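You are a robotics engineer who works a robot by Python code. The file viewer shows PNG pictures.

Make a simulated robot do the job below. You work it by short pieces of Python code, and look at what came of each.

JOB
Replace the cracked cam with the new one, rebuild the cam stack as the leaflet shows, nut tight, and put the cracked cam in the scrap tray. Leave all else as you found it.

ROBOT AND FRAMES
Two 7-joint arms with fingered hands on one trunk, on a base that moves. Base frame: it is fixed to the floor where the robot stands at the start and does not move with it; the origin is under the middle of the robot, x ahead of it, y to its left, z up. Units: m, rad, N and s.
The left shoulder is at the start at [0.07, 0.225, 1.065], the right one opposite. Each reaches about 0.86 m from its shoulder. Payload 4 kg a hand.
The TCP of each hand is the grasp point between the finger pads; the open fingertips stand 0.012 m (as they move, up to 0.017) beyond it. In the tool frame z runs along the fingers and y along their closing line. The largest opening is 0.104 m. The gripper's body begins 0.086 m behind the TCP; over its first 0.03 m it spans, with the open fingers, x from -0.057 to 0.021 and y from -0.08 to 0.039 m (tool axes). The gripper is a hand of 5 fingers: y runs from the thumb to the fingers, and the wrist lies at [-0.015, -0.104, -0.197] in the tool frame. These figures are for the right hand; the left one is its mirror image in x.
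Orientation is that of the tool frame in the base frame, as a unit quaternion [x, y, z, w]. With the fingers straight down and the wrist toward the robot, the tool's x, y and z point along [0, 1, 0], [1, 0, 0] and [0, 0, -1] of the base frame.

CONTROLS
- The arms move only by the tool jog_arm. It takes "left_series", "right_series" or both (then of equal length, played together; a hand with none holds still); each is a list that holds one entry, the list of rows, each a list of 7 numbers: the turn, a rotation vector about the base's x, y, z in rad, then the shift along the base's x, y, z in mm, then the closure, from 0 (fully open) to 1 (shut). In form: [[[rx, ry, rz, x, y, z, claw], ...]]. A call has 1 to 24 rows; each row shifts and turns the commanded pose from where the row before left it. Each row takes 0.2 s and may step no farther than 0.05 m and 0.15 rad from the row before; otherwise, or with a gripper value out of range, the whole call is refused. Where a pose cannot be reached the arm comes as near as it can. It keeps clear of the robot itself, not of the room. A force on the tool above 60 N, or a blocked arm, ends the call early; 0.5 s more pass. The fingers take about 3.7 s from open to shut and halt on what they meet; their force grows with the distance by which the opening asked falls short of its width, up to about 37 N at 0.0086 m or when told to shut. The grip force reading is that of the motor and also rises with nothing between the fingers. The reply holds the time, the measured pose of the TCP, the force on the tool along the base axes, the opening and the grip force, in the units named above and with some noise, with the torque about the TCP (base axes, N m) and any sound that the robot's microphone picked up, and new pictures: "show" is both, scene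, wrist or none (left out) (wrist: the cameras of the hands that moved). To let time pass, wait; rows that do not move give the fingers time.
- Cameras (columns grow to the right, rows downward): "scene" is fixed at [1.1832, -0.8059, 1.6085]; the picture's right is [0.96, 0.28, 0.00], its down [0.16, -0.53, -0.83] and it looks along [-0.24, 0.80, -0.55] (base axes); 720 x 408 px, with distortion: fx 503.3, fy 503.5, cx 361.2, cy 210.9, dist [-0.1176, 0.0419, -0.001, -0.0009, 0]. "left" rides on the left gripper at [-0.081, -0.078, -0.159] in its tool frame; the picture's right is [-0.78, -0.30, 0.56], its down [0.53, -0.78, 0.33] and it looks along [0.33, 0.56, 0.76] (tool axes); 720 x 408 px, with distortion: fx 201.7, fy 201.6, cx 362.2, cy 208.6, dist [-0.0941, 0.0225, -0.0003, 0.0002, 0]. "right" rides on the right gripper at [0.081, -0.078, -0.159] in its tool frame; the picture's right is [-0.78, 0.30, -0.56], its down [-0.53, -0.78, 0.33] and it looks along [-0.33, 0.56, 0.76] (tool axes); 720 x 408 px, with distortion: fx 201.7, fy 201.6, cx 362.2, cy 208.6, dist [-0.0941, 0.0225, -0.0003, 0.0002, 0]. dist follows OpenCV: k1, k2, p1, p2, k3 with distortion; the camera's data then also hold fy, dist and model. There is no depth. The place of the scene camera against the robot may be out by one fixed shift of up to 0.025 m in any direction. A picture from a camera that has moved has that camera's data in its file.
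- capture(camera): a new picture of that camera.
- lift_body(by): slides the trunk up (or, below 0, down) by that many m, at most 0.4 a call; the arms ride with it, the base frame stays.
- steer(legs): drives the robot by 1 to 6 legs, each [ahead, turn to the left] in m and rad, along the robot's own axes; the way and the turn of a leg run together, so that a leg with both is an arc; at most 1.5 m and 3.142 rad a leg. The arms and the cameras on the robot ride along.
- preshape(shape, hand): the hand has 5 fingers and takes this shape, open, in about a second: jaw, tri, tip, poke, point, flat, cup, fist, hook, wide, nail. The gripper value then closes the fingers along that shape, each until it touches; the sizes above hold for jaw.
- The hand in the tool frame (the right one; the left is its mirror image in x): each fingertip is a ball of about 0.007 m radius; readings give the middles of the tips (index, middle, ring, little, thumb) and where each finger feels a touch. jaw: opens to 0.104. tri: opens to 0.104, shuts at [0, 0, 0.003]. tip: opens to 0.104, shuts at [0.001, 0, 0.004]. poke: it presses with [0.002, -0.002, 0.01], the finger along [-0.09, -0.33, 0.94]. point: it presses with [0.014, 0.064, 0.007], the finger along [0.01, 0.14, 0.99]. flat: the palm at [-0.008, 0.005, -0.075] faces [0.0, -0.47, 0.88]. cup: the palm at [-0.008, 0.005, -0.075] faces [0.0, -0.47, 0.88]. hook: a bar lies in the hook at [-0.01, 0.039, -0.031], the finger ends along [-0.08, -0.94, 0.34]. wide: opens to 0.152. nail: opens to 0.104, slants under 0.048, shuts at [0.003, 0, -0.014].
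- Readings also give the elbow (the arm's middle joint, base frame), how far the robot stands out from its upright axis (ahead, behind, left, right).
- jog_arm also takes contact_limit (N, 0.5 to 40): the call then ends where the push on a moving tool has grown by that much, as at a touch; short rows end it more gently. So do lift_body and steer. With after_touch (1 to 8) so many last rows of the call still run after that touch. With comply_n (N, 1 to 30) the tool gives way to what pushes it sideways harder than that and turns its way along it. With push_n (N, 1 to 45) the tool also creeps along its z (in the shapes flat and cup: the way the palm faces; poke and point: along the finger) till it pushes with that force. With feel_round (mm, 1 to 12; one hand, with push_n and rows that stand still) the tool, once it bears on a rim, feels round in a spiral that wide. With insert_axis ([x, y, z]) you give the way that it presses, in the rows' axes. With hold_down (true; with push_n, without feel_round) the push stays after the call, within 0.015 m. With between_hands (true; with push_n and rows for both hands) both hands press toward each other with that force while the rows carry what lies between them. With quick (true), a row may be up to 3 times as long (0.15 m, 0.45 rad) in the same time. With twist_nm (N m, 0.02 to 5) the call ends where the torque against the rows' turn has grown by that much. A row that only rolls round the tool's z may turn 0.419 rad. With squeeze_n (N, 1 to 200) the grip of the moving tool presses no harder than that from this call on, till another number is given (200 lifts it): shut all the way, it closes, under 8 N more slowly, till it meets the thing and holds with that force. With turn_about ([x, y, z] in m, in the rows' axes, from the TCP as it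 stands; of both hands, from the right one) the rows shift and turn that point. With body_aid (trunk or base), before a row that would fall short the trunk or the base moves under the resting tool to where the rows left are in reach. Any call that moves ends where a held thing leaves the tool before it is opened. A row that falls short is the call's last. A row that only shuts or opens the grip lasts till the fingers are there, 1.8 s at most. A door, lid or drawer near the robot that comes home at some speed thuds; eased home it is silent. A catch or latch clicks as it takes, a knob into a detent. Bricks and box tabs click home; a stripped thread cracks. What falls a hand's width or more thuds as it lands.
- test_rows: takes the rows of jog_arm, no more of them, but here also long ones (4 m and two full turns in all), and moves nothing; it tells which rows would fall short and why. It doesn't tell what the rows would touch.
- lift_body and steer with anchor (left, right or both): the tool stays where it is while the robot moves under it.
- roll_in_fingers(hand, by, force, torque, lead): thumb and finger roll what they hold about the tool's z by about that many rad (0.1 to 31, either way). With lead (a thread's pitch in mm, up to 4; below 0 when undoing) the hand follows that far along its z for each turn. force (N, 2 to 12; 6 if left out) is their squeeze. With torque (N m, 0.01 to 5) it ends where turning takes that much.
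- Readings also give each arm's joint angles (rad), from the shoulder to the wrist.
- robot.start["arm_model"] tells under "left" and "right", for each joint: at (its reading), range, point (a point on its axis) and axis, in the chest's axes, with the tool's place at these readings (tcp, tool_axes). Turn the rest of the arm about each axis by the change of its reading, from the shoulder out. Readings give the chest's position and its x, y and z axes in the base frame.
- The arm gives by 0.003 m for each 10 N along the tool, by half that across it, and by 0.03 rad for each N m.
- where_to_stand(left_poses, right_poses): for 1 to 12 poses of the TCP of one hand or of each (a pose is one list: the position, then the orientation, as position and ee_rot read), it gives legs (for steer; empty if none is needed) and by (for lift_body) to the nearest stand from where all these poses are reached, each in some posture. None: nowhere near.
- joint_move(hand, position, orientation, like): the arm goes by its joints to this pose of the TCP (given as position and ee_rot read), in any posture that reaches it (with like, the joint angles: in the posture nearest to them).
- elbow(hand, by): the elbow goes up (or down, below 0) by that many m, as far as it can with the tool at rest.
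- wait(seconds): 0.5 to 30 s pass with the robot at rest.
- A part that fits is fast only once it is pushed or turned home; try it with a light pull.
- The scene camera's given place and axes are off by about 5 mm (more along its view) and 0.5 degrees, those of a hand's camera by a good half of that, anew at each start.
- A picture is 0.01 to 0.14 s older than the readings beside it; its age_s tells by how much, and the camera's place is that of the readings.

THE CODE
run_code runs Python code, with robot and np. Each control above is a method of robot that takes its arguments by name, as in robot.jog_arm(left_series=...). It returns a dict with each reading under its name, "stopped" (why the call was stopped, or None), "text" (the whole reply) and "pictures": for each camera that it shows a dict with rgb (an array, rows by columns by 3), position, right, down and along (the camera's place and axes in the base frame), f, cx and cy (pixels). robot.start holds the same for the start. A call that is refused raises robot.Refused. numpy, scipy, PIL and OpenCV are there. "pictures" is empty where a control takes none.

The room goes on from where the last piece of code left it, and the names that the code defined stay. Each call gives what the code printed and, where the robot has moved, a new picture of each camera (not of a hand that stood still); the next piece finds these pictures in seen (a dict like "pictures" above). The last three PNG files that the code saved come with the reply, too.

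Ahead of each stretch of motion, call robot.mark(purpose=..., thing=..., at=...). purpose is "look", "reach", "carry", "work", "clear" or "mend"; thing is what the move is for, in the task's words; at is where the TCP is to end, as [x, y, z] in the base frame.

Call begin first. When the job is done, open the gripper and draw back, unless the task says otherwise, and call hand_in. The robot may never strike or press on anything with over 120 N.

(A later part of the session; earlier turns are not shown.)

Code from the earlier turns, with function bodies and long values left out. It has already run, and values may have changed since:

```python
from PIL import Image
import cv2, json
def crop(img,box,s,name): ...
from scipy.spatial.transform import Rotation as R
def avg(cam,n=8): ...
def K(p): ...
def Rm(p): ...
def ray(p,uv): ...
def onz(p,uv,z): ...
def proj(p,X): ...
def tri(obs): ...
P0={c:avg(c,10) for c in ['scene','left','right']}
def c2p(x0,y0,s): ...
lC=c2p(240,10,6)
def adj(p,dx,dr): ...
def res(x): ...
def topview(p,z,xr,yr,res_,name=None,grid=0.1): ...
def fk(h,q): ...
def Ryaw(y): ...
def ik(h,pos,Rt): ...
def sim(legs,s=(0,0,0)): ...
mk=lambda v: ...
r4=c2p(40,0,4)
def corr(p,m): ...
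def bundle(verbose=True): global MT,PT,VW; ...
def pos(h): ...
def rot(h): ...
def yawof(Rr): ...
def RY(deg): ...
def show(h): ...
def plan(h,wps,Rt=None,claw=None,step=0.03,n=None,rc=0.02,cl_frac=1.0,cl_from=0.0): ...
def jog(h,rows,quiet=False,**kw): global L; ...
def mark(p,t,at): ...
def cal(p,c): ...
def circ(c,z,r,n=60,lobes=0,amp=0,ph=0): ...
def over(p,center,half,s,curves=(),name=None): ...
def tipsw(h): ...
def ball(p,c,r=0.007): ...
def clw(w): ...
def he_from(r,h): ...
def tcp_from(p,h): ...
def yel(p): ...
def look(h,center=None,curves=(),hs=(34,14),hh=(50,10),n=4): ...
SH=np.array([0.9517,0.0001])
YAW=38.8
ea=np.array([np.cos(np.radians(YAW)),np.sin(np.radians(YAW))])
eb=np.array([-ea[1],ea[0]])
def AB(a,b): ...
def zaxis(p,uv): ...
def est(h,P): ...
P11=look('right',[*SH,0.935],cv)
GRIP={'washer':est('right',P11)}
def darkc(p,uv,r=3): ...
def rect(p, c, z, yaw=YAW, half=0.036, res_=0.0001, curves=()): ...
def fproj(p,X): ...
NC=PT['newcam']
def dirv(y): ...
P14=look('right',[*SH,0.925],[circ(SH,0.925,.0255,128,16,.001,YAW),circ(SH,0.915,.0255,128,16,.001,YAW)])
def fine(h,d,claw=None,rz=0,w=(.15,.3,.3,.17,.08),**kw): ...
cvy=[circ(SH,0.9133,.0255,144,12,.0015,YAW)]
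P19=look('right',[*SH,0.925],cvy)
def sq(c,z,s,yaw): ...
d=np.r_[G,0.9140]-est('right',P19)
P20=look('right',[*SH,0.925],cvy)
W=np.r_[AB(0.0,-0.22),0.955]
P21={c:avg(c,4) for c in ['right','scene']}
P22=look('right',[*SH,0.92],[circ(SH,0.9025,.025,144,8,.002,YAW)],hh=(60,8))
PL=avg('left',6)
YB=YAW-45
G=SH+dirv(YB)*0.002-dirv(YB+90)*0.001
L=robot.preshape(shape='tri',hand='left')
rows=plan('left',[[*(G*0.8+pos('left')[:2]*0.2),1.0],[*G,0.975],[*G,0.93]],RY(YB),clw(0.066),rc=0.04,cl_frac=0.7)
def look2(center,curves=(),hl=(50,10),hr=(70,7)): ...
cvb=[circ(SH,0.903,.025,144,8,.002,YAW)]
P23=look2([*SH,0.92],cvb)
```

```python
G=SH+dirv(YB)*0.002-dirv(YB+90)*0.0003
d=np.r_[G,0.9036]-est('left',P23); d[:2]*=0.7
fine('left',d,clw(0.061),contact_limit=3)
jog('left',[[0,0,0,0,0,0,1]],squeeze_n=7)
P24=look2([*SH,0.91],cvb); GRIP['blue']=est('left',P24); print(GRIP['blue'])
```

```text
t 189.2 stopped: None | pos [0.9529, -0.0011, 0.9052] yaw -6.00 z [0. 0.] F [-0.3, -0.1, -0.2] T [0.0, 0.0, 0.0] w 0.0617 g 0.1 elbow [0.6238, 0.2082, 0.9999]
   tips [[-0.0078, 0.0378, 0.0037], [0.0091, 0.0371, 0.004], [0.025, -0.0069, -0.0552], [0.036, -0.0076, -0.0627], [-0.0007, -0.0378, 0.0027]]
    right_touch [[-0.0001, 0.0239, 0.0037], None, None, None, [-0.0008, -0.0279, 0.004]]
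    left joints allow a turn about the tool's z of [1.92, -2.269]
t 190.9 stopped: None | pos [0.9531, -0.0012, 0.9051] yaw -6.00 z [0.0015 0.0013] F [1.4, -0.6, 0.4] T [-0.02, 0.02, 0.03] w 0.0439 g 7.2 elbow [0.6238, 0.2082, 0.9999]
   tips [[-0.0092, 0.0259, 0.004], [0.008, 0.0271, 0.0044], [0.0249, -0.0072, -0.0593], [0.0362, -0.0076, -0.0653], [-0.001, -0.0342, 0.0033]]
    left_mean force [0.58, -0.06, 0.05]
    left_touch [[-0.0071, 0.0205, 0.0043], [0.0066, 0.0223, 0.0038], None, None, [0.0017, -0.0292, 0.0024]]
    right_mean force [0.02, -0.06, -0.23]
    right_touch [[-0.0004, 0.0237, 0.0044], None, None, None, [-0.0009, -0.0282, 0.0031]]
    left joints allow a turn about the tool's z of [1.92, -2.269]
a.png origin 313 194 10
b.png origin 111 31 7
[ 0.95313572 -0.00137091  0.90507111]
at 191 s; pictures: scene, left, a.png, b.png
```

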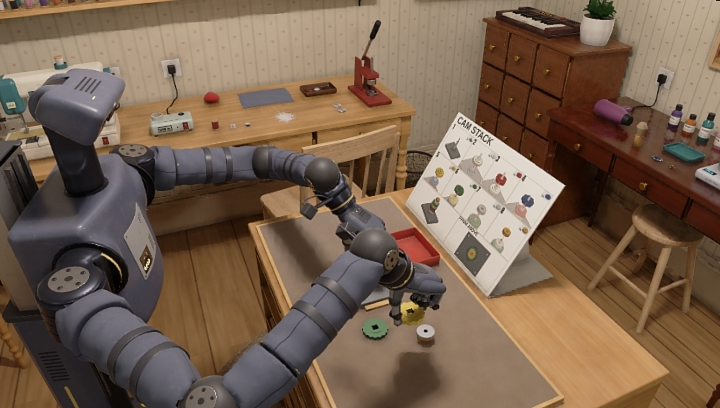

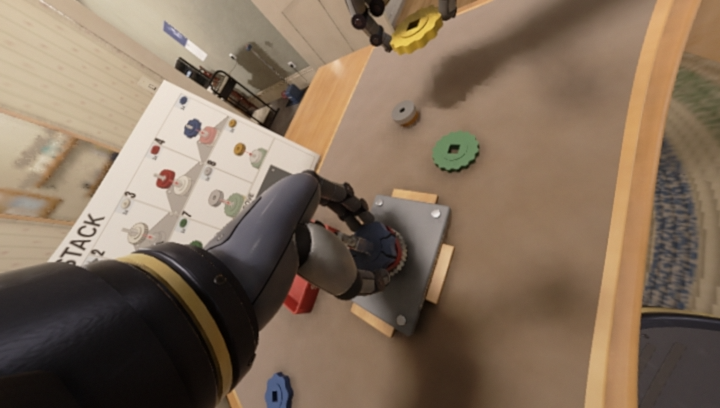

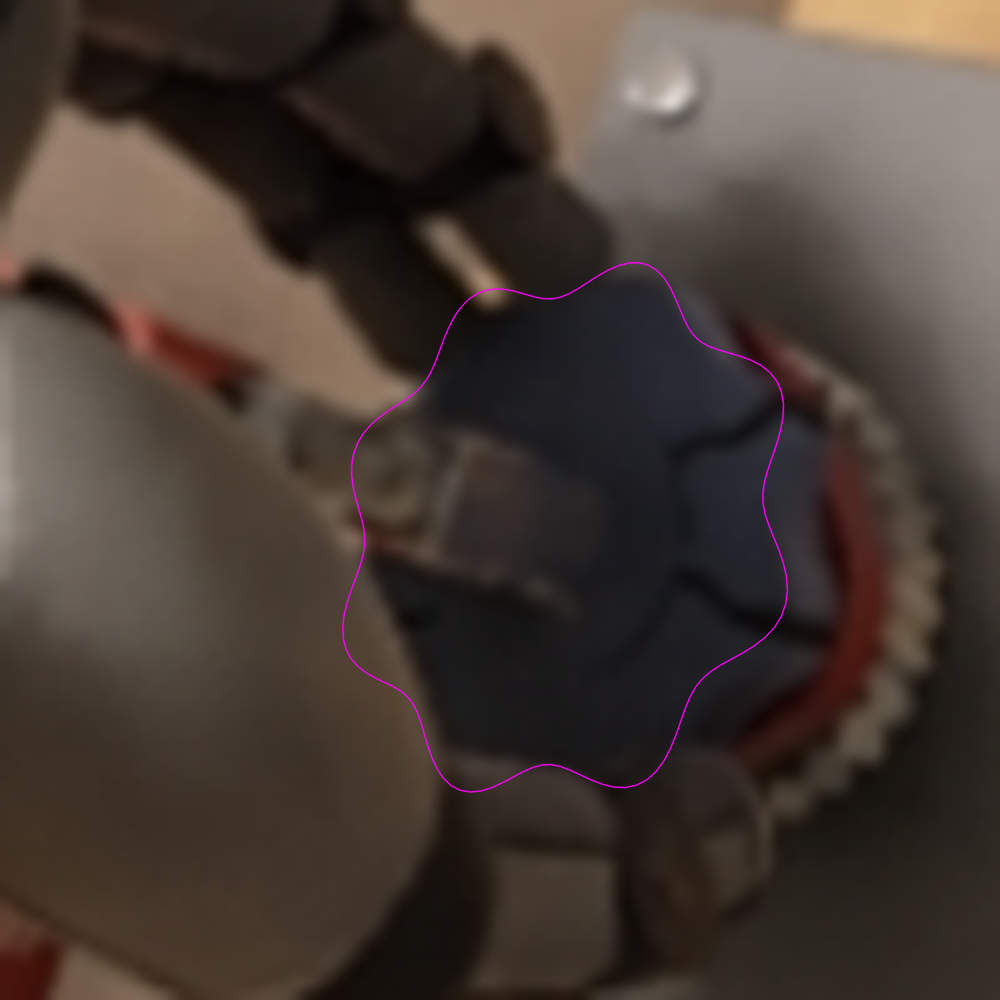

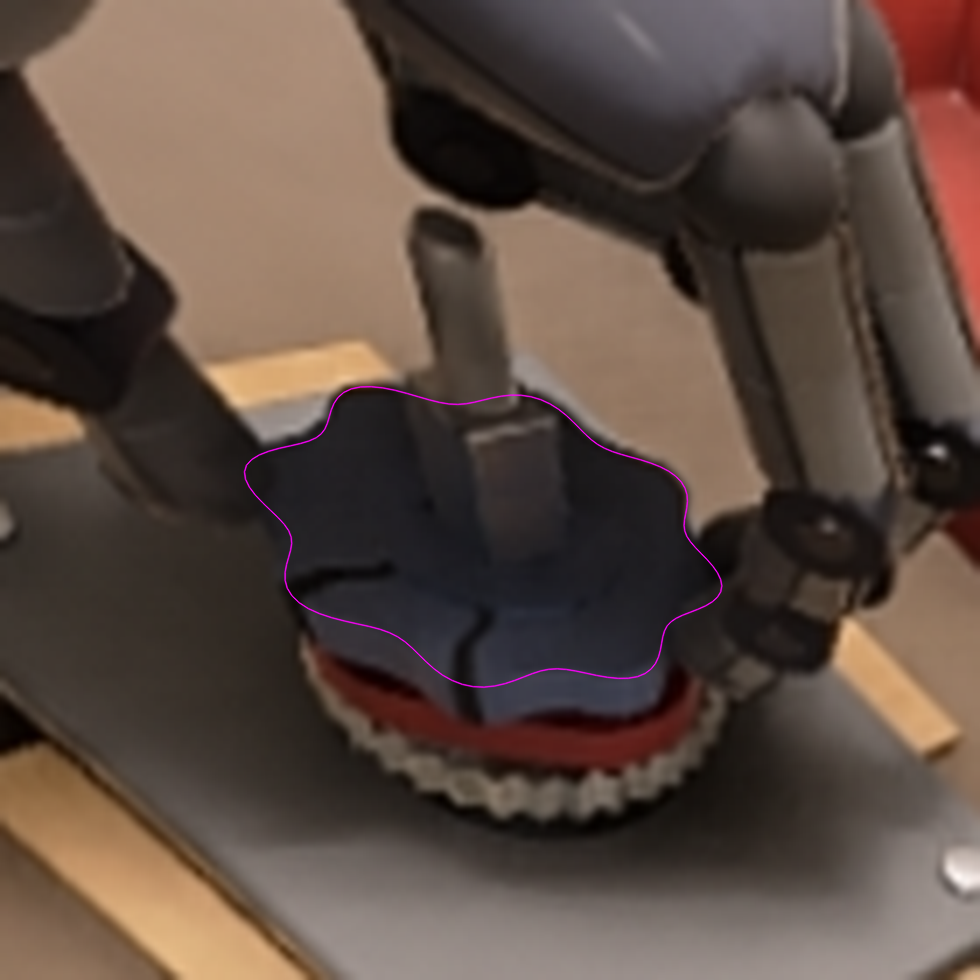

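```python
TC=np.mean([PT[k] for k in ['tray_nl','tray_nr','tray_fl','tray_fr']],0)
mark('carry','cracked cam',[*TC[:2],0.859])
jog('left',[[0,0,0,0,0,d,1] for d in (1.5,3,4,5,5,5,5,5,5,5,5,5,5,5,4)],contact_limit=6)
P25=look2([*SH,0.95],[circ(SH,0.903+pos('left')[2]-GRIP['blue'][2],.025,144,8,.002,YAW)],hr=(80,6))
def toab(X): return np.round([(X[:2]-SH)@ea,(X[:2]-SH)@eb,X[2]],4)
for k in ['tray_nl','tray_nr','tray_fl','tray_fr','newcam']: print(k,toab(PT[k]))
f6=c2p(400,100,6); f5=c2p(230,0,5)
for nm,ob in {'bl':[(VW['s0'],f6(32,628)),(VW['r2'],f5(25,352))],'br':[(VW['s0'],f6(527,1182)),(VW['r1'],r4(1090,536))],'tr':[(VW['s0'],f6(993,514)),(VW['r2'],f5(1385,460)),(VW['l0'],lC(443,52))],'tl':[(VW['s0'],f6(352,72)),(VW['l0'],lC(58,695))]}.items():
    X,e=tri(ob); print(nm,toab(X),e)
```

```text
t 194.3 stopped: None | pos [0.9523, -0.0006, 0.9737] yaw -6.00 z [0. 0.] F [0.4, 0.1, -0.3] T [0.02, -0.02, 0.02] w 0.0437 g 7.5 elbow [0.6351, 0.2066, 1.0372]
   tips [[-0.0092, 0.0259, 0.004], [0.008, 0.0271, 0.0044], [0.0246, -0.0041, -0.0666], [0.0368, -0.0044, -0.0707], [-0.001, -0.0354, 0.0024]]
    left_touch [[-0.0077, 0.0211, 0.0036], [0.0074, 0.0221, 0.0039], None, None, [-0.0001, -0.0295, 0.0033]]
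    right_touch [[0.0009, 0.0245, 0.0036], None, None, None, [-0.0003, -0.0273, 0.0034]]
    left joints allow a turn about the tool's z of [1.92, -2.094]
a.png origin 327 199 10
b.png origin 94 -14 6
tray_nl [0.0974 0.1206 0.8694]
tray_nr [ 0.0996 -0.0056  0.8704]
tray_fl [0.1901 0.1213 0.8715]
tray_fr [ 0.1917 -0.0032  0.8724]
newcam [0.0942 0.2413 0.8555]
bl [0.2434 0.2775 0.8351] [array([ 0., -0.]), array([-0.,  0.])]
br [ 0.2429 -0.14    0.8372] [array([ 0.4, -0.5]), array([-0.1,  0.5])]
tr [ 0.393  -0.1419  1.0945] [array([ 0.3, -0.8]), array([ 0. , -0.1]), array([0.6, 0.3])]
tl [0.3927 0.2784 1.0959] [array([ 0.1, -0.6]), array([0.6, 0.2])]
at 194 s; pictures: scene, left, a.png, b.png
```

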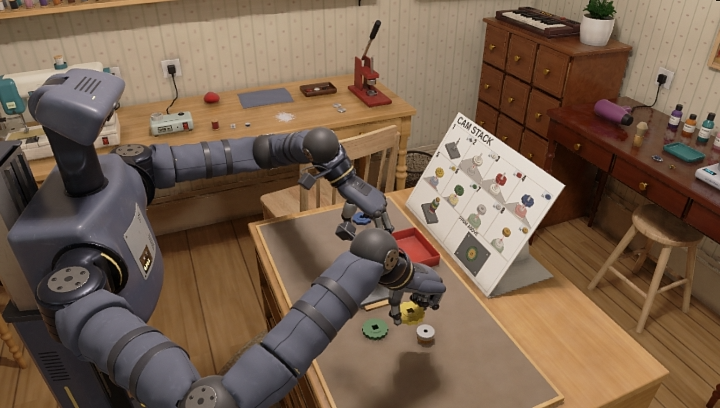

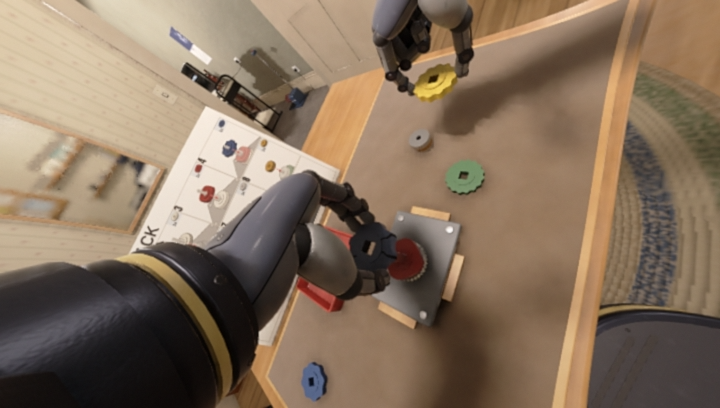

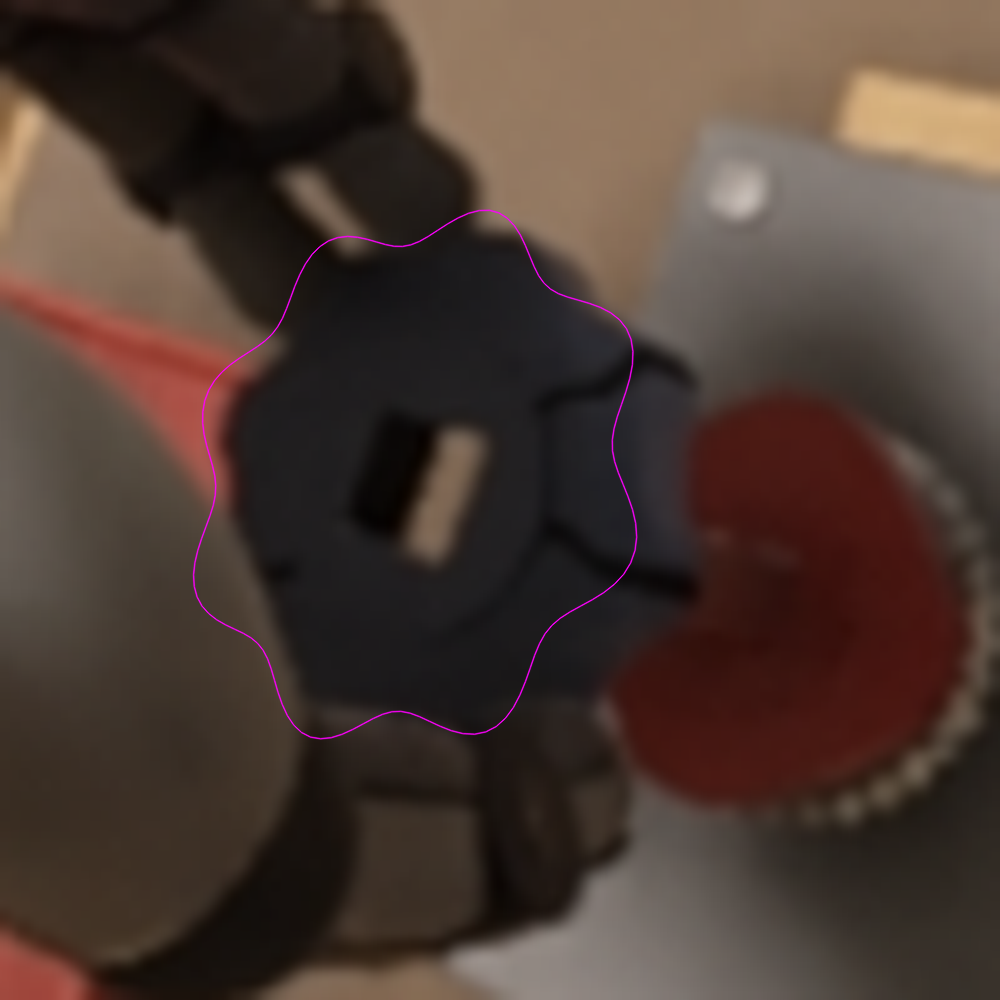

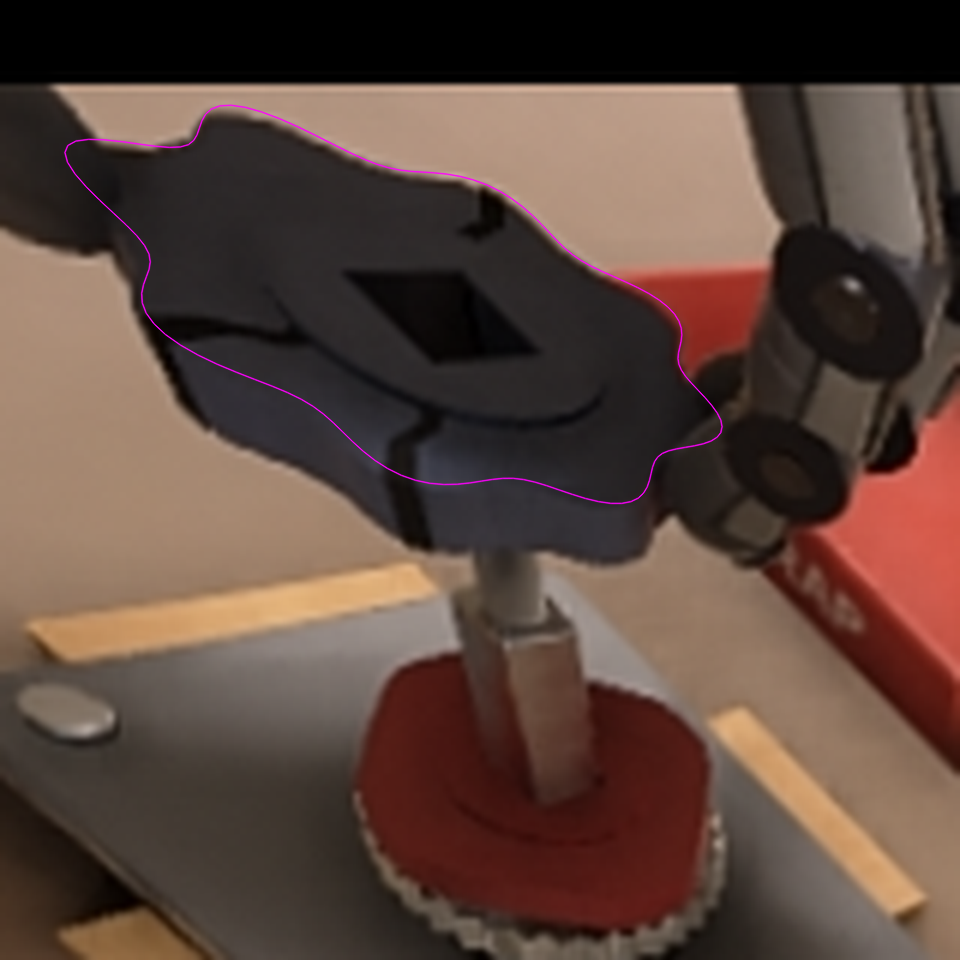

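```python
YT=-28
T=TC[:2]+dirv(YT)*0.001
rows=plan('left',[[*(SH*0.25+T*0.75),0.972],[*T,0.93],[*T,0.885]],RY(YT),rc=0.04)
t=robot.test_rows(left_series=[rows+[[0,0,0,0,0,-28,1]]])['text']; print(t)
if t.startswith('every'):
    jog('left',rows)
    jog('left',[[0,0,0,0,0,-d,1] for d in [5,5,5,4,3,2]+[1.2]*7],contact_limit=2.0)
P26=look2(pos('left'),hl=(70,7))
```

```text
every row is in reach
left fingertips at the last pose, as now bent (base frame): [[1.048, 0.115, 0.852], [1.057, 0.129, 0.852], [1.037, 0.159, 0.922], [1.042, 0.17, 0.927], [0.998, 0.151, 0.853]]
t 196.9 stopped: None | pos [1.0293, 0.1341, 0.8812] yaw -28.31 z [-0.001   0.0017] F [0.1, -0.4, 0.2] T [0.01, 0.01, -0.01] w 0.0436 g 6.6 elbow [0.6414, 0.1946, 1.0101]
   tips [[-0.0092, 0.0259, 0.004], [0.008, 0.0271, 0.0044], [0.0246, -0.0041, -0.0666], [0.0368, -0.0044, -0.0707], [-0.001, -0.0354, 0.0024]]
    left_touch [[-0.0082, 0.0214, 0.0036], [0.007, 0.0217, 0.0042], None, None, [-0.0004, -0.0289, 0.0038]]
    right_touch [[0.0015, 0.0241, 0.0035], None, None, None, [-0.0004, -0.0281, 0.0027]]
    left joints allow a turn about the tool's z of [0.349, -2.094]
t 199.4 stopped: stopped in row 10 (left hand): the force on the tool changed by as much as was asked; the commanded pose now lies on the row's line, as far along as the tool got | pos [1.0298, 0.1346, 0.8595] yaw -28.31 z [-0.0003  0.0045] F [-0.6, -0.4, 1.6] T [0.02, 0.02, -0.02] w 0.0436 g 6.8 elbow [0.6424, 0.19, 0.9985]
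   tips [[-0.0092, 0.0259, 0.004], [0.008, 0.0259, 0.0037], [0.0246, -0.0041, -0.0666], [0.0368, -0.0044, -0.0707], [0.0003, -0.035, 0.0026]]
    left_touch [[-0.0082, 0.0214, 0.0035], [0.0074, 0.0209, 0.0042], None, None, [0.0014, -0.0289, 0.0031]]
    right_touch [[0.0008, 0.0244, 0.0037], None, None, None, [0.0, -0.0275, 0.003]]
    left joints allow a turn about the tool's z of [0.349, -2.094]
    stopped in row 10 (left hand) the force on the tool changed by as much as was asked; the commanded pose now lies on the row's line, as far along as the tool got
a.png origin 298 173 7
b.png origin 183 1 7
at 199 s; pictures: scene, left, a.png, b.png
```

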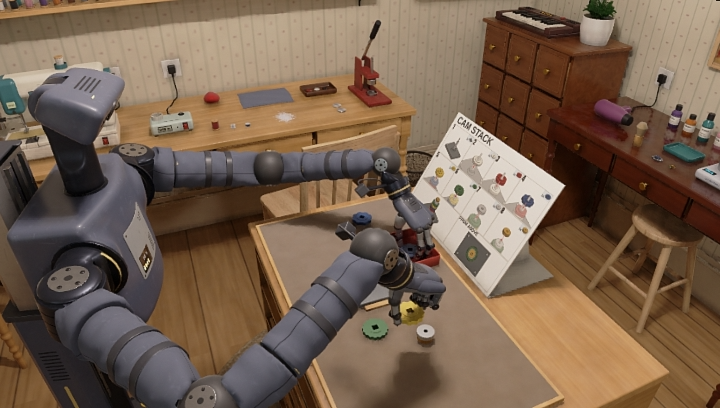

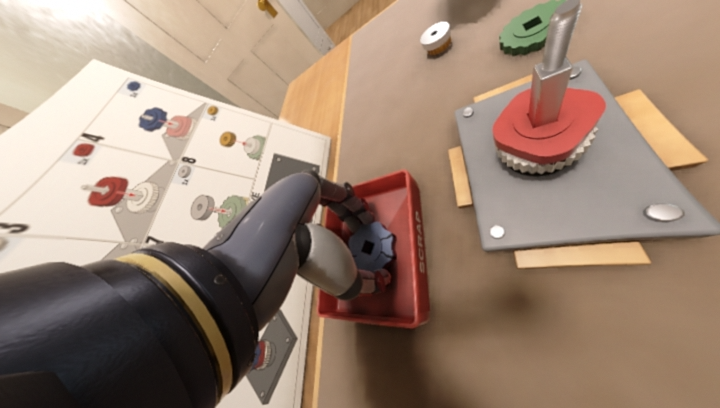

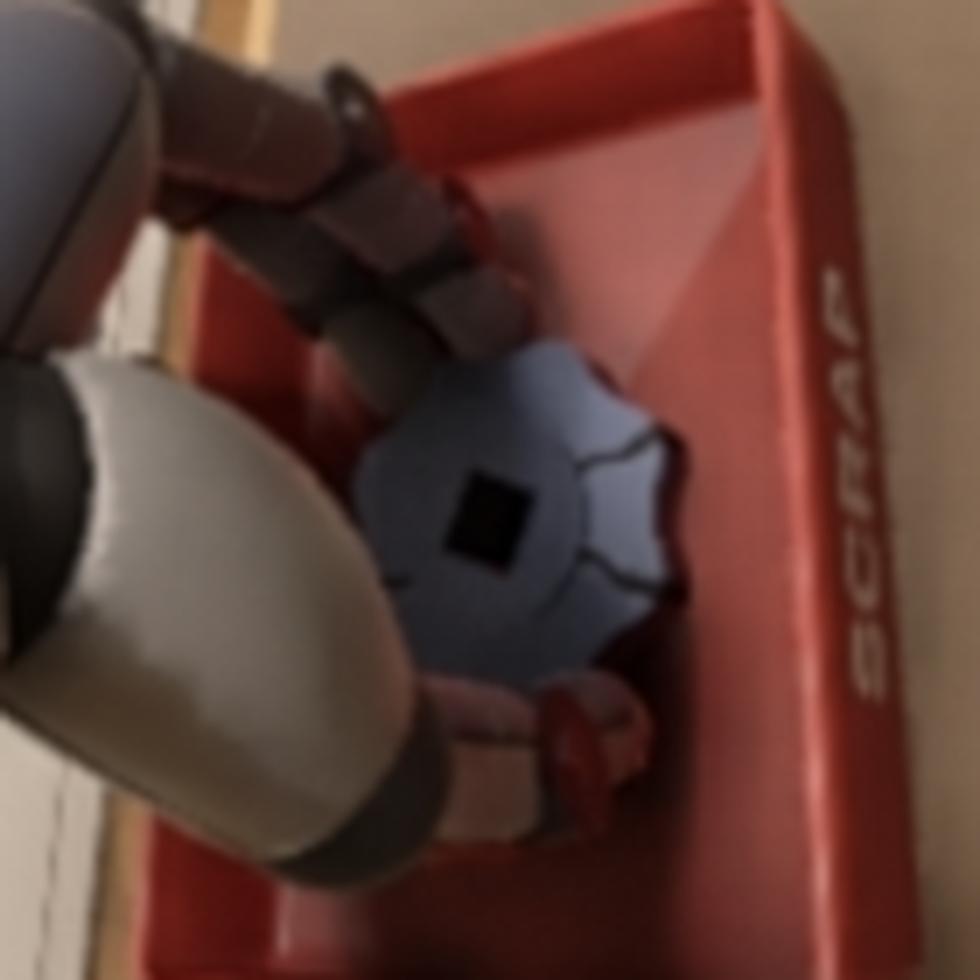

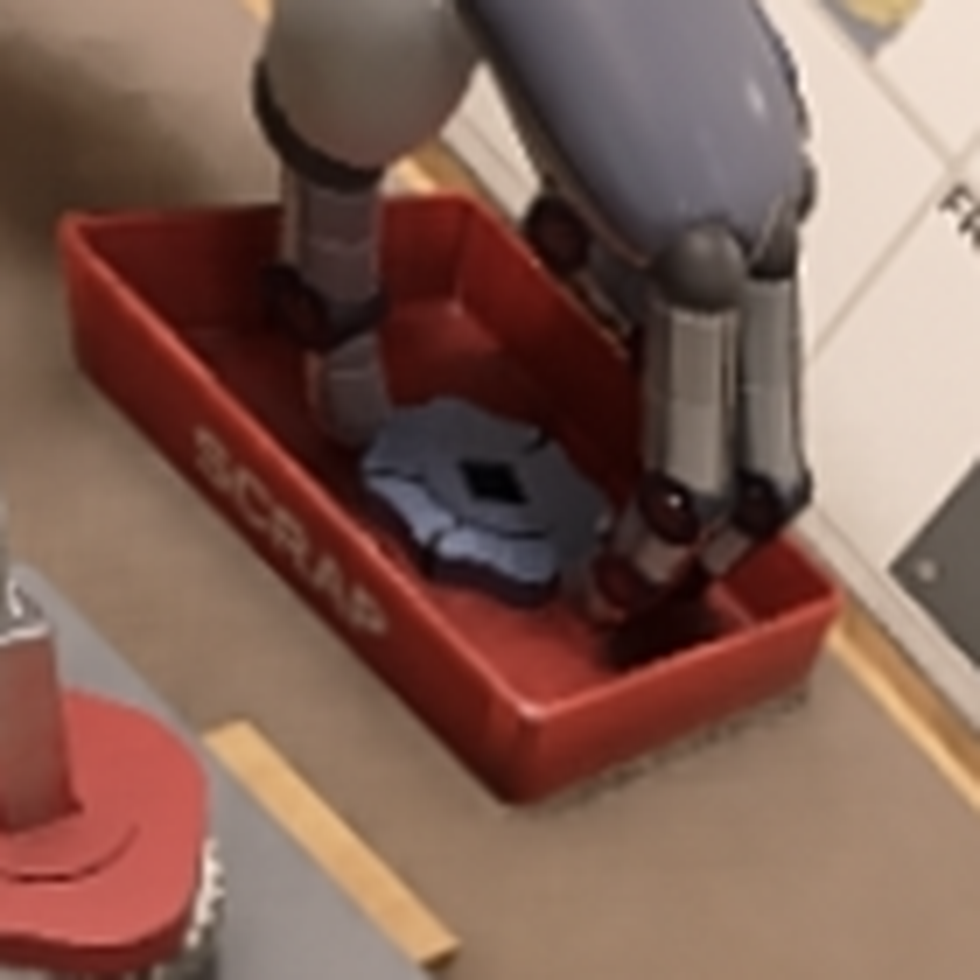

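```python
from scipy.optimize import minimize
from scipy.ndimage import map_coordinates
AMP={16:.001,12:.0014,8:.00175}
def cam_model(nl):
    t=np.linspace(0,2*np.pi,193); r=.027-AMP[nl]+AMP[nl]*np.cos(nl*t)
    out=np.stack([r*np.cos(t),r*np.sin(t),0*t],1)
    c=sq([0,0],0.0015,0.0122,0); hole=np.vstack([np.linspace(c[i],c[i+1],12,endpoint=False) for i in range(4)]+[c[:1]])
    return [out,hole]
def place(M,v):
    Rr=R.from_rotvec([np.radians(v[4]),np.radians(v[5]),0])*R.from_rotvec([0,0,np.radians(v[3])])
    return [Rr.apply(C)+v[:3] for C in M]
def edge_score(p,Cs):
    if 'lg' not in p: p['lg']=cv2.GaussianBlur(np.log(p['avg']+12),(0,0),0.5)
    s=0
    for C in Cs:
        q=fproj(p,C); m=(q[1:]+q[:-1])/2; t=q[1:]-q[:-1]; n=np.stack([t[:,1],-t[:,0]],1)/np.linalg.norm(t,axis=1)[:,None]
        a=m+0.8*n; b=m-0.8*n
        g=np.stack([map_coordinates(p['lg'][...,k],a.T[::-1],order=1,mode='nearest')-map_coordinates(p['lg'][...,k],b.T[::-1],order=1,mode='nearest') for k in range(3)],1)
        g=g-0.5*g.mean(1,keepdims=True)
        s+=np.sum(np.linalg.norm(g,axis=1)**0.7)
    return s
def fit(ps,M,v0,free=(0,1,3),tries=8,spread=1.0):
    v0=np.array(v0,float); sc=np.array([.001,.001,.001,2,2,2]); free=list(free); rng=np.random.default_rng(0); best=None
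    def mk(x): v=v0.copy(); v[free]+=x*sc[free]; return v
    f=lambda x:-sum(edge_score(p,place(M,mk(x))) for p in ps)
    for i in range(tries):
        x=rng.normal(size=len(free))*spread*(i>0)
        o=minimize(f,x,method='Nelder-Mead',options=dict(initial_simplex=np.vstack([x,x+0.7*np.eye(len(free))]),xatol=.02,fatol=.01))
        if best is None or o.fun<best.fun: best=o
    return mk(best.x),-best.fun
np.set_printoptions(suppress=True,precision=4)
M8,M12,M16=cam_model(8),cam_model(12),cam_model(16)
for nm,p in [('r11',cal(P11['right'],'right')),('r14',cal(P14['right'],'right')),('r19',cal(P19['right'],'right')),('l',cal(PL,'left')),('l25',cal(P25['left'],'left')),('s',cal(P0['scene'],'scene'))]:
    print(nm,*fit([p],M8,[NC[0],NC[1],0.853,-9.2,0,0]))
print('cracked on shaft')
for nm,p in [('r22',cal(P22['right'],'right')),('l',cal(PL,'left')),('l23',cal(P23['left'],'left')),('l24',cal(P24['left'],'left')),('r24',cal(P24['right'],'right'))]:
    print(nm,*fit([p],M8,[*SH,0.903,YAW,0,0]))
print('lifted',*fit([cal(P25['left'],'left'),cal(P25['right'],'right')],M8,[*SH,0.971,YAW,0,0],free=range(6)))
```

```text
r11 [  0.8739   0.248    0.853  -10.7518   0.       0.    ] 133.6137237548828
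r14 [  0.8731   0.2472   0.853  -10.2711   0.       0.    ] 132.0062255859375
r19 [  0.8733   0.2461   0.853  -10.6104   0.       0.    ] 134.86318969726562
l [  0.8728   0.2493   0.853  -10.309    0.       0.    ] 96.96420288085938
l25 [  0.8728   0.2476   0.853  -10.9982   0.       0.    ] 115.55722045898438
s [ 0.874   0.2467  0.853  -9.203   0.      0.    ] 130.69879150390625
cracked on shaft
r22 [ 0.952   0.0006  0.903  38.2808  0.      0.    ] 81.51396179199219
l [ 0.9506  0.001   0.903  38.5864  0.      0.    ] 70.23008728027344
l23 [ 0.9519  0.0012  0.903  40.242   0.      0.    ] 81.5848388671875
l24 [ 0.9503  0.0004  0.903  40.3276  0.      0.    ] 58.36018753051758
r24 [ 0.9515  0.0007  0.903  38.0949  0.      0.    ] 87.98081970214844
lifted [ 0.9509  0.0003  0.9703 38.4961  0.1357 -0.2334] 179.16256713867188
at 199 s; pictures: none, as the robot has not moved
```

```python
NC=np.array([0.8734,0.2473]); YN=34.4
mark('clear','cracked cam',[*T,0.91])
jog('left',[[0,0,0,0,0,0,clw(0.060)]],quiet=True)
G=NC+dirv(YN)*0.002
mark('reach','new cam',[*G,0.8545])
rows=plan('left',[[*pos('left')[:2],0.925],[*G,0.925],[*G,0.878]],RY(YN),clw(0.066),rc=0.035,n=16,cl_from=0.3)
# start turning only once the fingers are above the tray's rim
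rv=np.sum([r[:3] for r in rows],0); k=np.array([0,0,0,0,.5,.9,1,1,1,1,1,1,1,.9,.6,.2]); k/=k.sum()
for r,kk in zip(rows,k): r[:3]=list(rv*kk)
jog('left',rows)
P27=look('left',[*NC,0.853],place(M8,np.array([*NC,0.853,-10.6,0,0]))); print(est('left',P27),G)
print(fit([cal(P27['left'],'left')],M8,[*NC,0.853,-10.6,0,0]))
```

```text
t 204.5 stopped: None | pos [0.8742, 0.2485, 0.8771] yaw 34.56 z [ 0.0089 -0.0047] F [-0.7, 0.1, -0.5] T [0.01, -0.03, -0.03] w 0.0665 g 0.1 elbow [0.4953, 0.2898, 0.9812]
   tips [[-0.0091, 0.0402, 0.0033], [0.008, 0.0398, 0.004], [0.0251, -0.0068, -0.0551], [0.0374, -0.0075, -0.0621], [0.0003, -0.0403, 0.0027]]
    right_touch [[0.0013, 0.0232, 0.0033], None, None, None, [0.0, -0.0271, 0.0033]]
    left joints allow a turn about the tool's z of [2.443, -2.443]
a.png origin 327 182 14
b.png origin 330 198 10
[0.8741 0.2485 0.8774] [0.8751 0.2484]
(array([  0.8716,   0.2487,   0.853 , -10.9649,   0.    ,   0.    ]), np.float64(107.9195556640625))
at 204 s; pictures: scene, left, a.png, b.png
```

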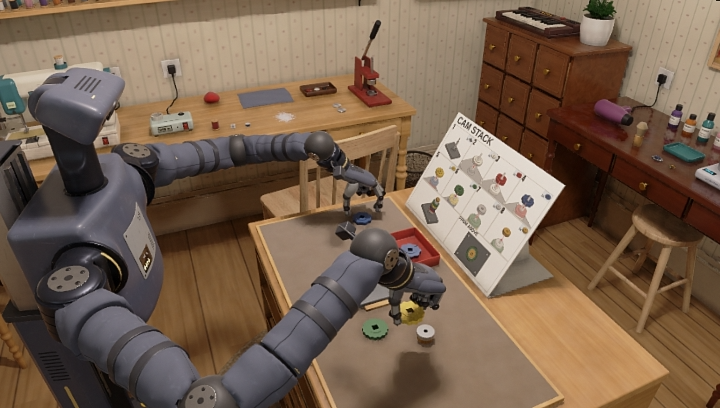

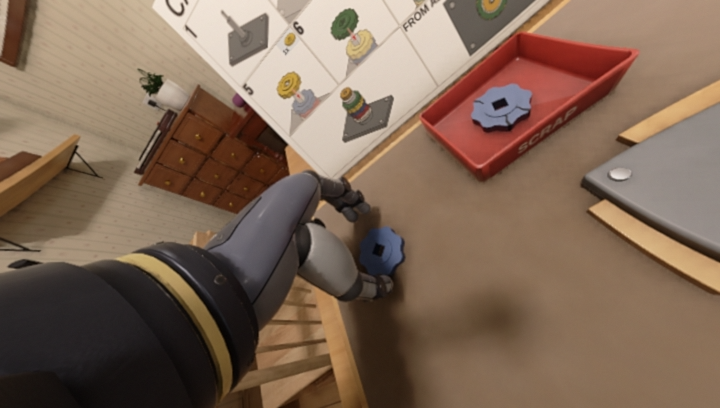

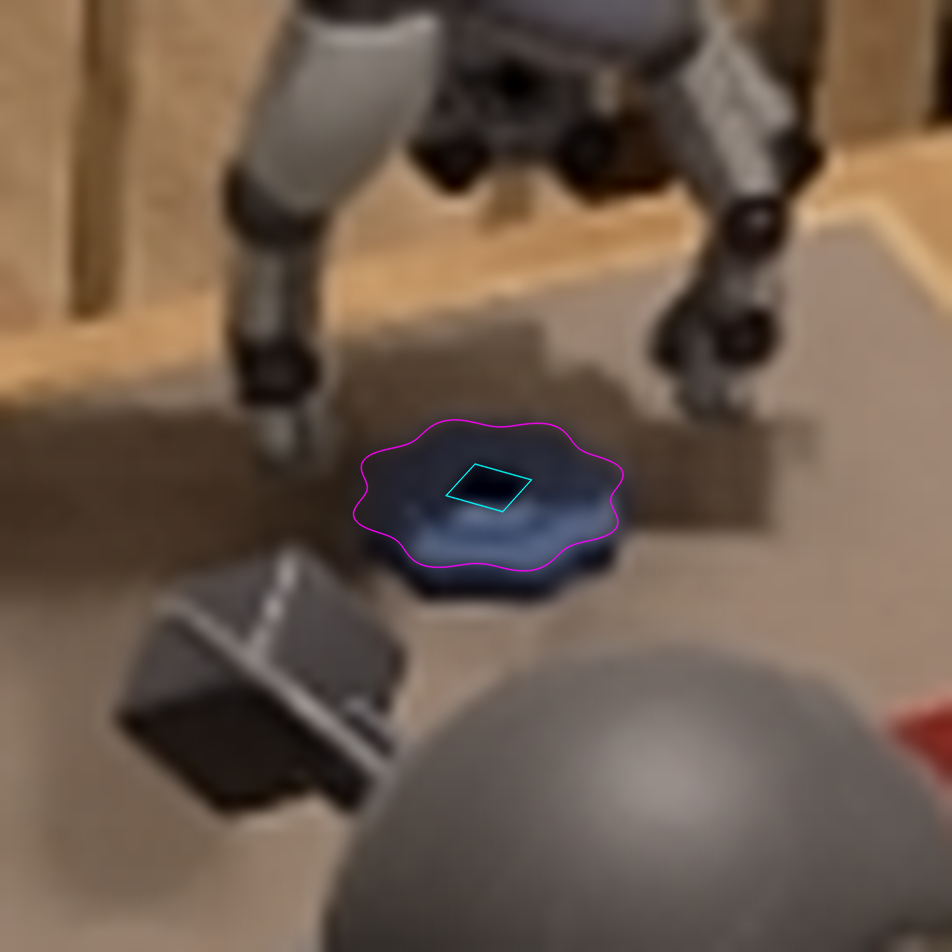

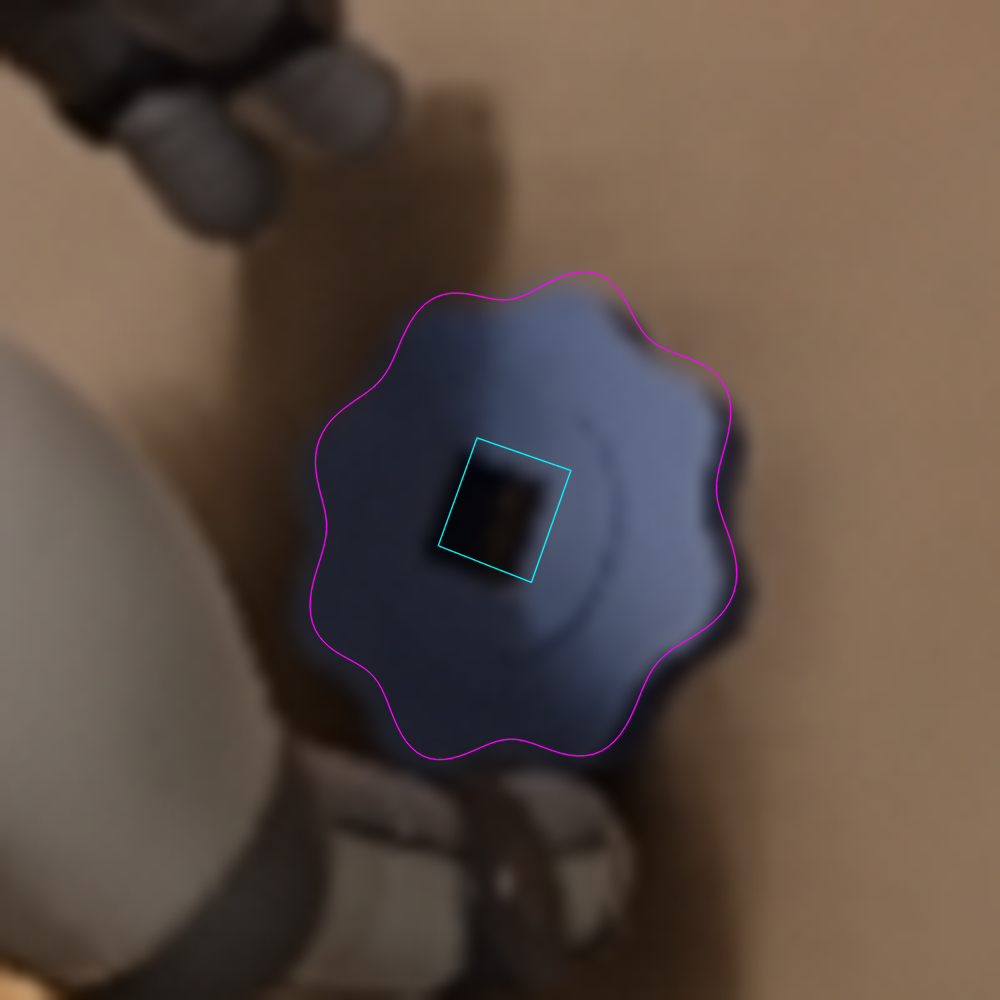

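```python
def rest(h,P):
    a=tcp_from(P[h],h)[1]; b=R.from_quat(P['L'][h+'_ee_rot']); return R.from_rotvec((a*b.inv()).as_rotvec()/2)*b
print(rest('left',P27).as_matrix()[:2,2],yawof(rest('left',P27)))
rv=(RY(YN)*rest('left',P27).inv()).as_rotvec()*0.6
d=np.array([0.7,0.7,0])
zs=[4,6,5,3,2,1.2,1,1,1]; ks=[.3,.4,.3,0,0,0,0,0,0]
jog('left',[[*(rv*k),d[0]*k,d[1]*k,-z,clw(0.061)] for z,k in zip(zs,ks)],contact_limit=1.5)
jog('left',[[0,0,0,0,0,0,1]],squeeze_n=8)
P28=look('left',[*NC,0.853],place(M8,np.array([*NC,0.853,-10.6,0,0])))
def toolcam(P,h):
    # the picture with its camera placed in a level frame at the TCP: x along the closing line, z up
    p=cal(P[h],h); t,Rt=tcp_from(P[h],h); Q=RY(0)*Rt.inv(); q=dict(p); q['position']=Q.apply(p['position']-t)
    for a in ['right','down','along']: q[a]=Q.apply(p[a])
    return q
for nm,P in [('old on shaft',P24),('old lifted',P25),('old tray',P26),('new',P28)]:
    print(nm,*fit([toolcam(P,'left')],M8,[-0.003,0,-0.002,45,0,0]))
```

```text
[ 0.0074 -0.0036] 34.59618782144708
t 207.2 stopped: stopped in row 9 (left hand): the force on the tool changed by as much as was asked; the commanded pose now lies on the row's line, as far along as the tool got | pos [0.875, 0.2501, 0.8537] yaw 34.46 z [-0.0035  0.0019] F [0.8, -0.3, 1.3] T [0.04, 0.0, -0.01] w 0.0619 g 0.0 elbow [0.4896, 0.2866, 0.9749]
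   tips [[-0.0094, 0.0383, 0.0039], [0.0087, 0.0385, 0.0039], [0.0251, -0.0068, -0.0551], [0.0374, -0.0075, -0.0621], [0.0001, -0.0393, 0.0028]]
    left_touch [None, [0.0122, 0.0369, 0.012], None, None, None]
    right_touch [[0.0014, 0.0244, 0.0037], None, None, None, [-0.0006, -0.0265, 0.0036]]
    left joints allow a turn about the tool's z of [2.443, -2.443]
    stopped in row 9 (left hand) the force on the tool changed by as much as was asked; the commanded pose now lies on the row's line, as far along as the tool got
t 208.9 stopped: None | pos [0.8751, 0.2501, 0.854] yaw 34.46 z [-0.0035  0.0019] F [0.0, -0.6, 1.2] T [0.01, -0.05, 0.02] w 0.0449 g 7.9 elbow [0.4933, 0.2892, 0.9762]
   tips [[-0.0077, 0.029, 0.0041], [0.008, 0.0291, 0.004], [0.0252, -0.0071, -0.0613], [0.0352, -0.008, -0.066], [0.0, -0.0324, 0.0033]]
    left_mean force [0.21, 0.28, 0.84]
    left_touch [[-0.0089, 0.0266, 0.0063], [0.0077, 0.0244, 0.0035], None, None, [0.0006, -0.0263, 0.0035]]
    right_mean force [-0.03, 0.15, -0.02]
    right_touch [[0.0006, 0.0238, 0.0042], None, None, None, [-0.0001, -0.027, 0.0027]]
    left joints allow a turn about the tool's z of [2.443, -2.443]
a.png origin 327 182 14
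b.png origin 319 196 10
old on shaft [-0.0063 -0.0018 -0.002  44.8977  0.      0.    ] 62.76655197143555
old lifted [-0.004   0.0005 -0.002  45.1168  0.      0.    ] 82.00169372558594
old tray [-0.0036  0.0008 -0.002  44.4645  0.      0.    ] 105.43944549560547
new [ 0.0004  0.0006 -0.002  44.9197  0.      0.    ] 99.00241088867188
at 209 s; pictures: scene, left, a.png, b.png
```

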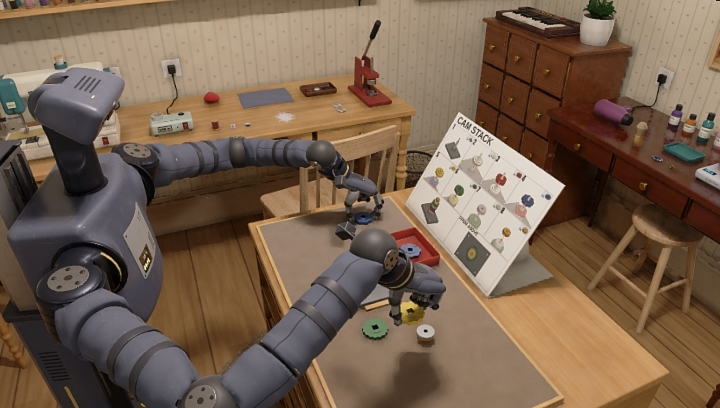

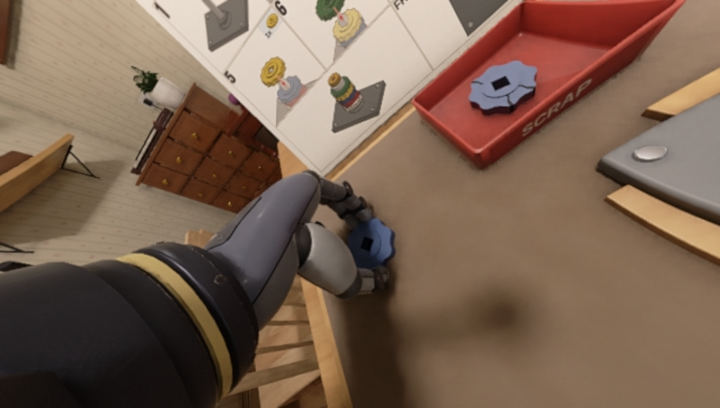

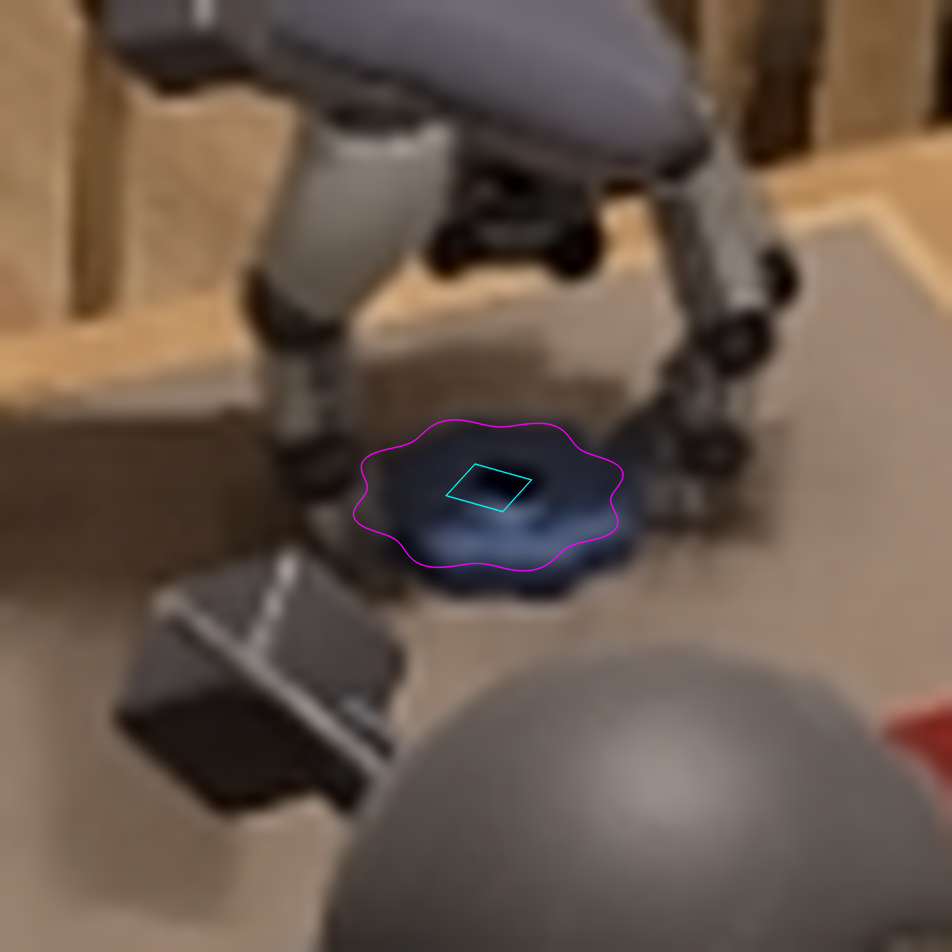

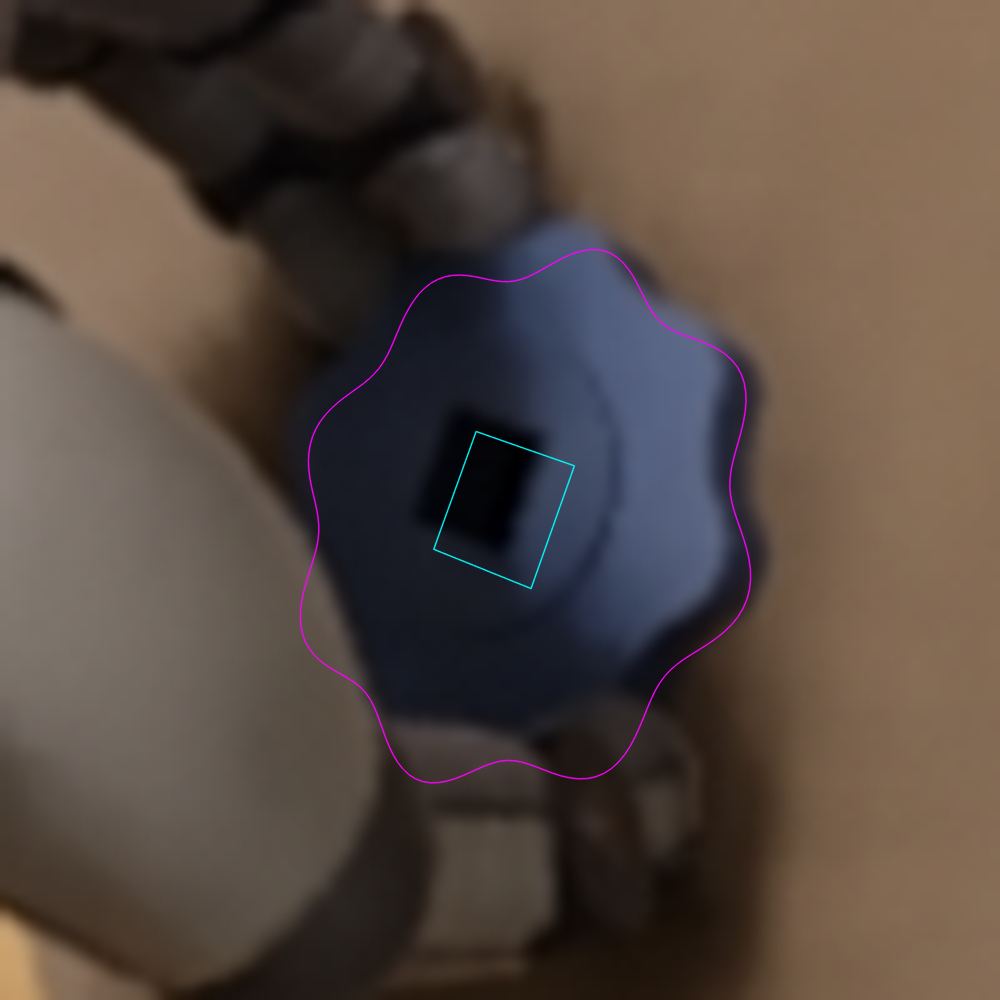

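```python
G=SH+dirv(YB)*0.002
mark('carry','new cam',[*G,0.904])
rows=plan('left',[[*pos('left')[:2],0.92],[*AB(0.04,0.10),0.985],[*G,0.985],[*G,0.972]],RY(YB),rc=0.035,n=18)
rv=np.sum([r[:3] for r in rows],0); k=np.array([0,0,.4,.8,1,1,1,1,1,1,1,1,1,1,.8,.5,.2,0]); k/=k.sum()
for r,kk in zip(rows,k): r[:3]=list(rv*kk)
jog('left',rows)
P29=look2([*SH,0.95],place(M8,np.array([*SH,pos('left')[2]-0.001,YAW,0,0])),hr=(80,6))
print(fit([toolcam(P29,'left')],M8,[-0.002,0,-0.002,45,0,0]))
print(est('left',P29),yawof(rest('left',P29)))
print('both',*fit([cal(P29['left'],'left'),cal(P29['right'],'right')],M8,[*SH,0.971,YAW,0,0],free=range(6)))
```

```text
t 213.0 stopped: None | pos [0.9531, -0.0005, 0.9711] yaw -6.00 z [-0.0001 -0.0028] F [0.1, -0.1, 0.6] T [0.03, 0.0, -0.01] w 0.0446 g 8.1 elbow [0.6385, 0.1996, 1.0258]
   tips [[-0.0092, 0.0286, 0.0031], [0.008, 0.0291, 0.004], [0.0255, -0.0033, -0.0661], [0.0371, -0.0057, -0.071], [0.0, -0.0324, 0.0033]]
    left_touch [[-0.0083, 0.0241, 0.0045], [0.0074, 0.024, 0.0037], None, None, [0.0003, -0.0261, 0.0033]]
    right_touch [[0.0004, 0.025, 0.0035], None, None, None, [-0.0001, -0.027, 0.0027]]
    left joints allow a turn about the tool's z of [1.92, -2.094]
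a.png origin 329 197 10
b.png origin 94 -13 6
(array([-0.0004,  0.0004, -0.002 , 45.1604,  0.    ,  0.    ]), np.float64(95.3514404296875))
[ 0.9527 -0.0003  0.9721] -5.997901208145541
both [ 0.9535  0.0016  0.9691 38.3915 -0.462   0.3006] 209.8938446044922
at 213 s; pictures: scene, left, a.png, b.png
```

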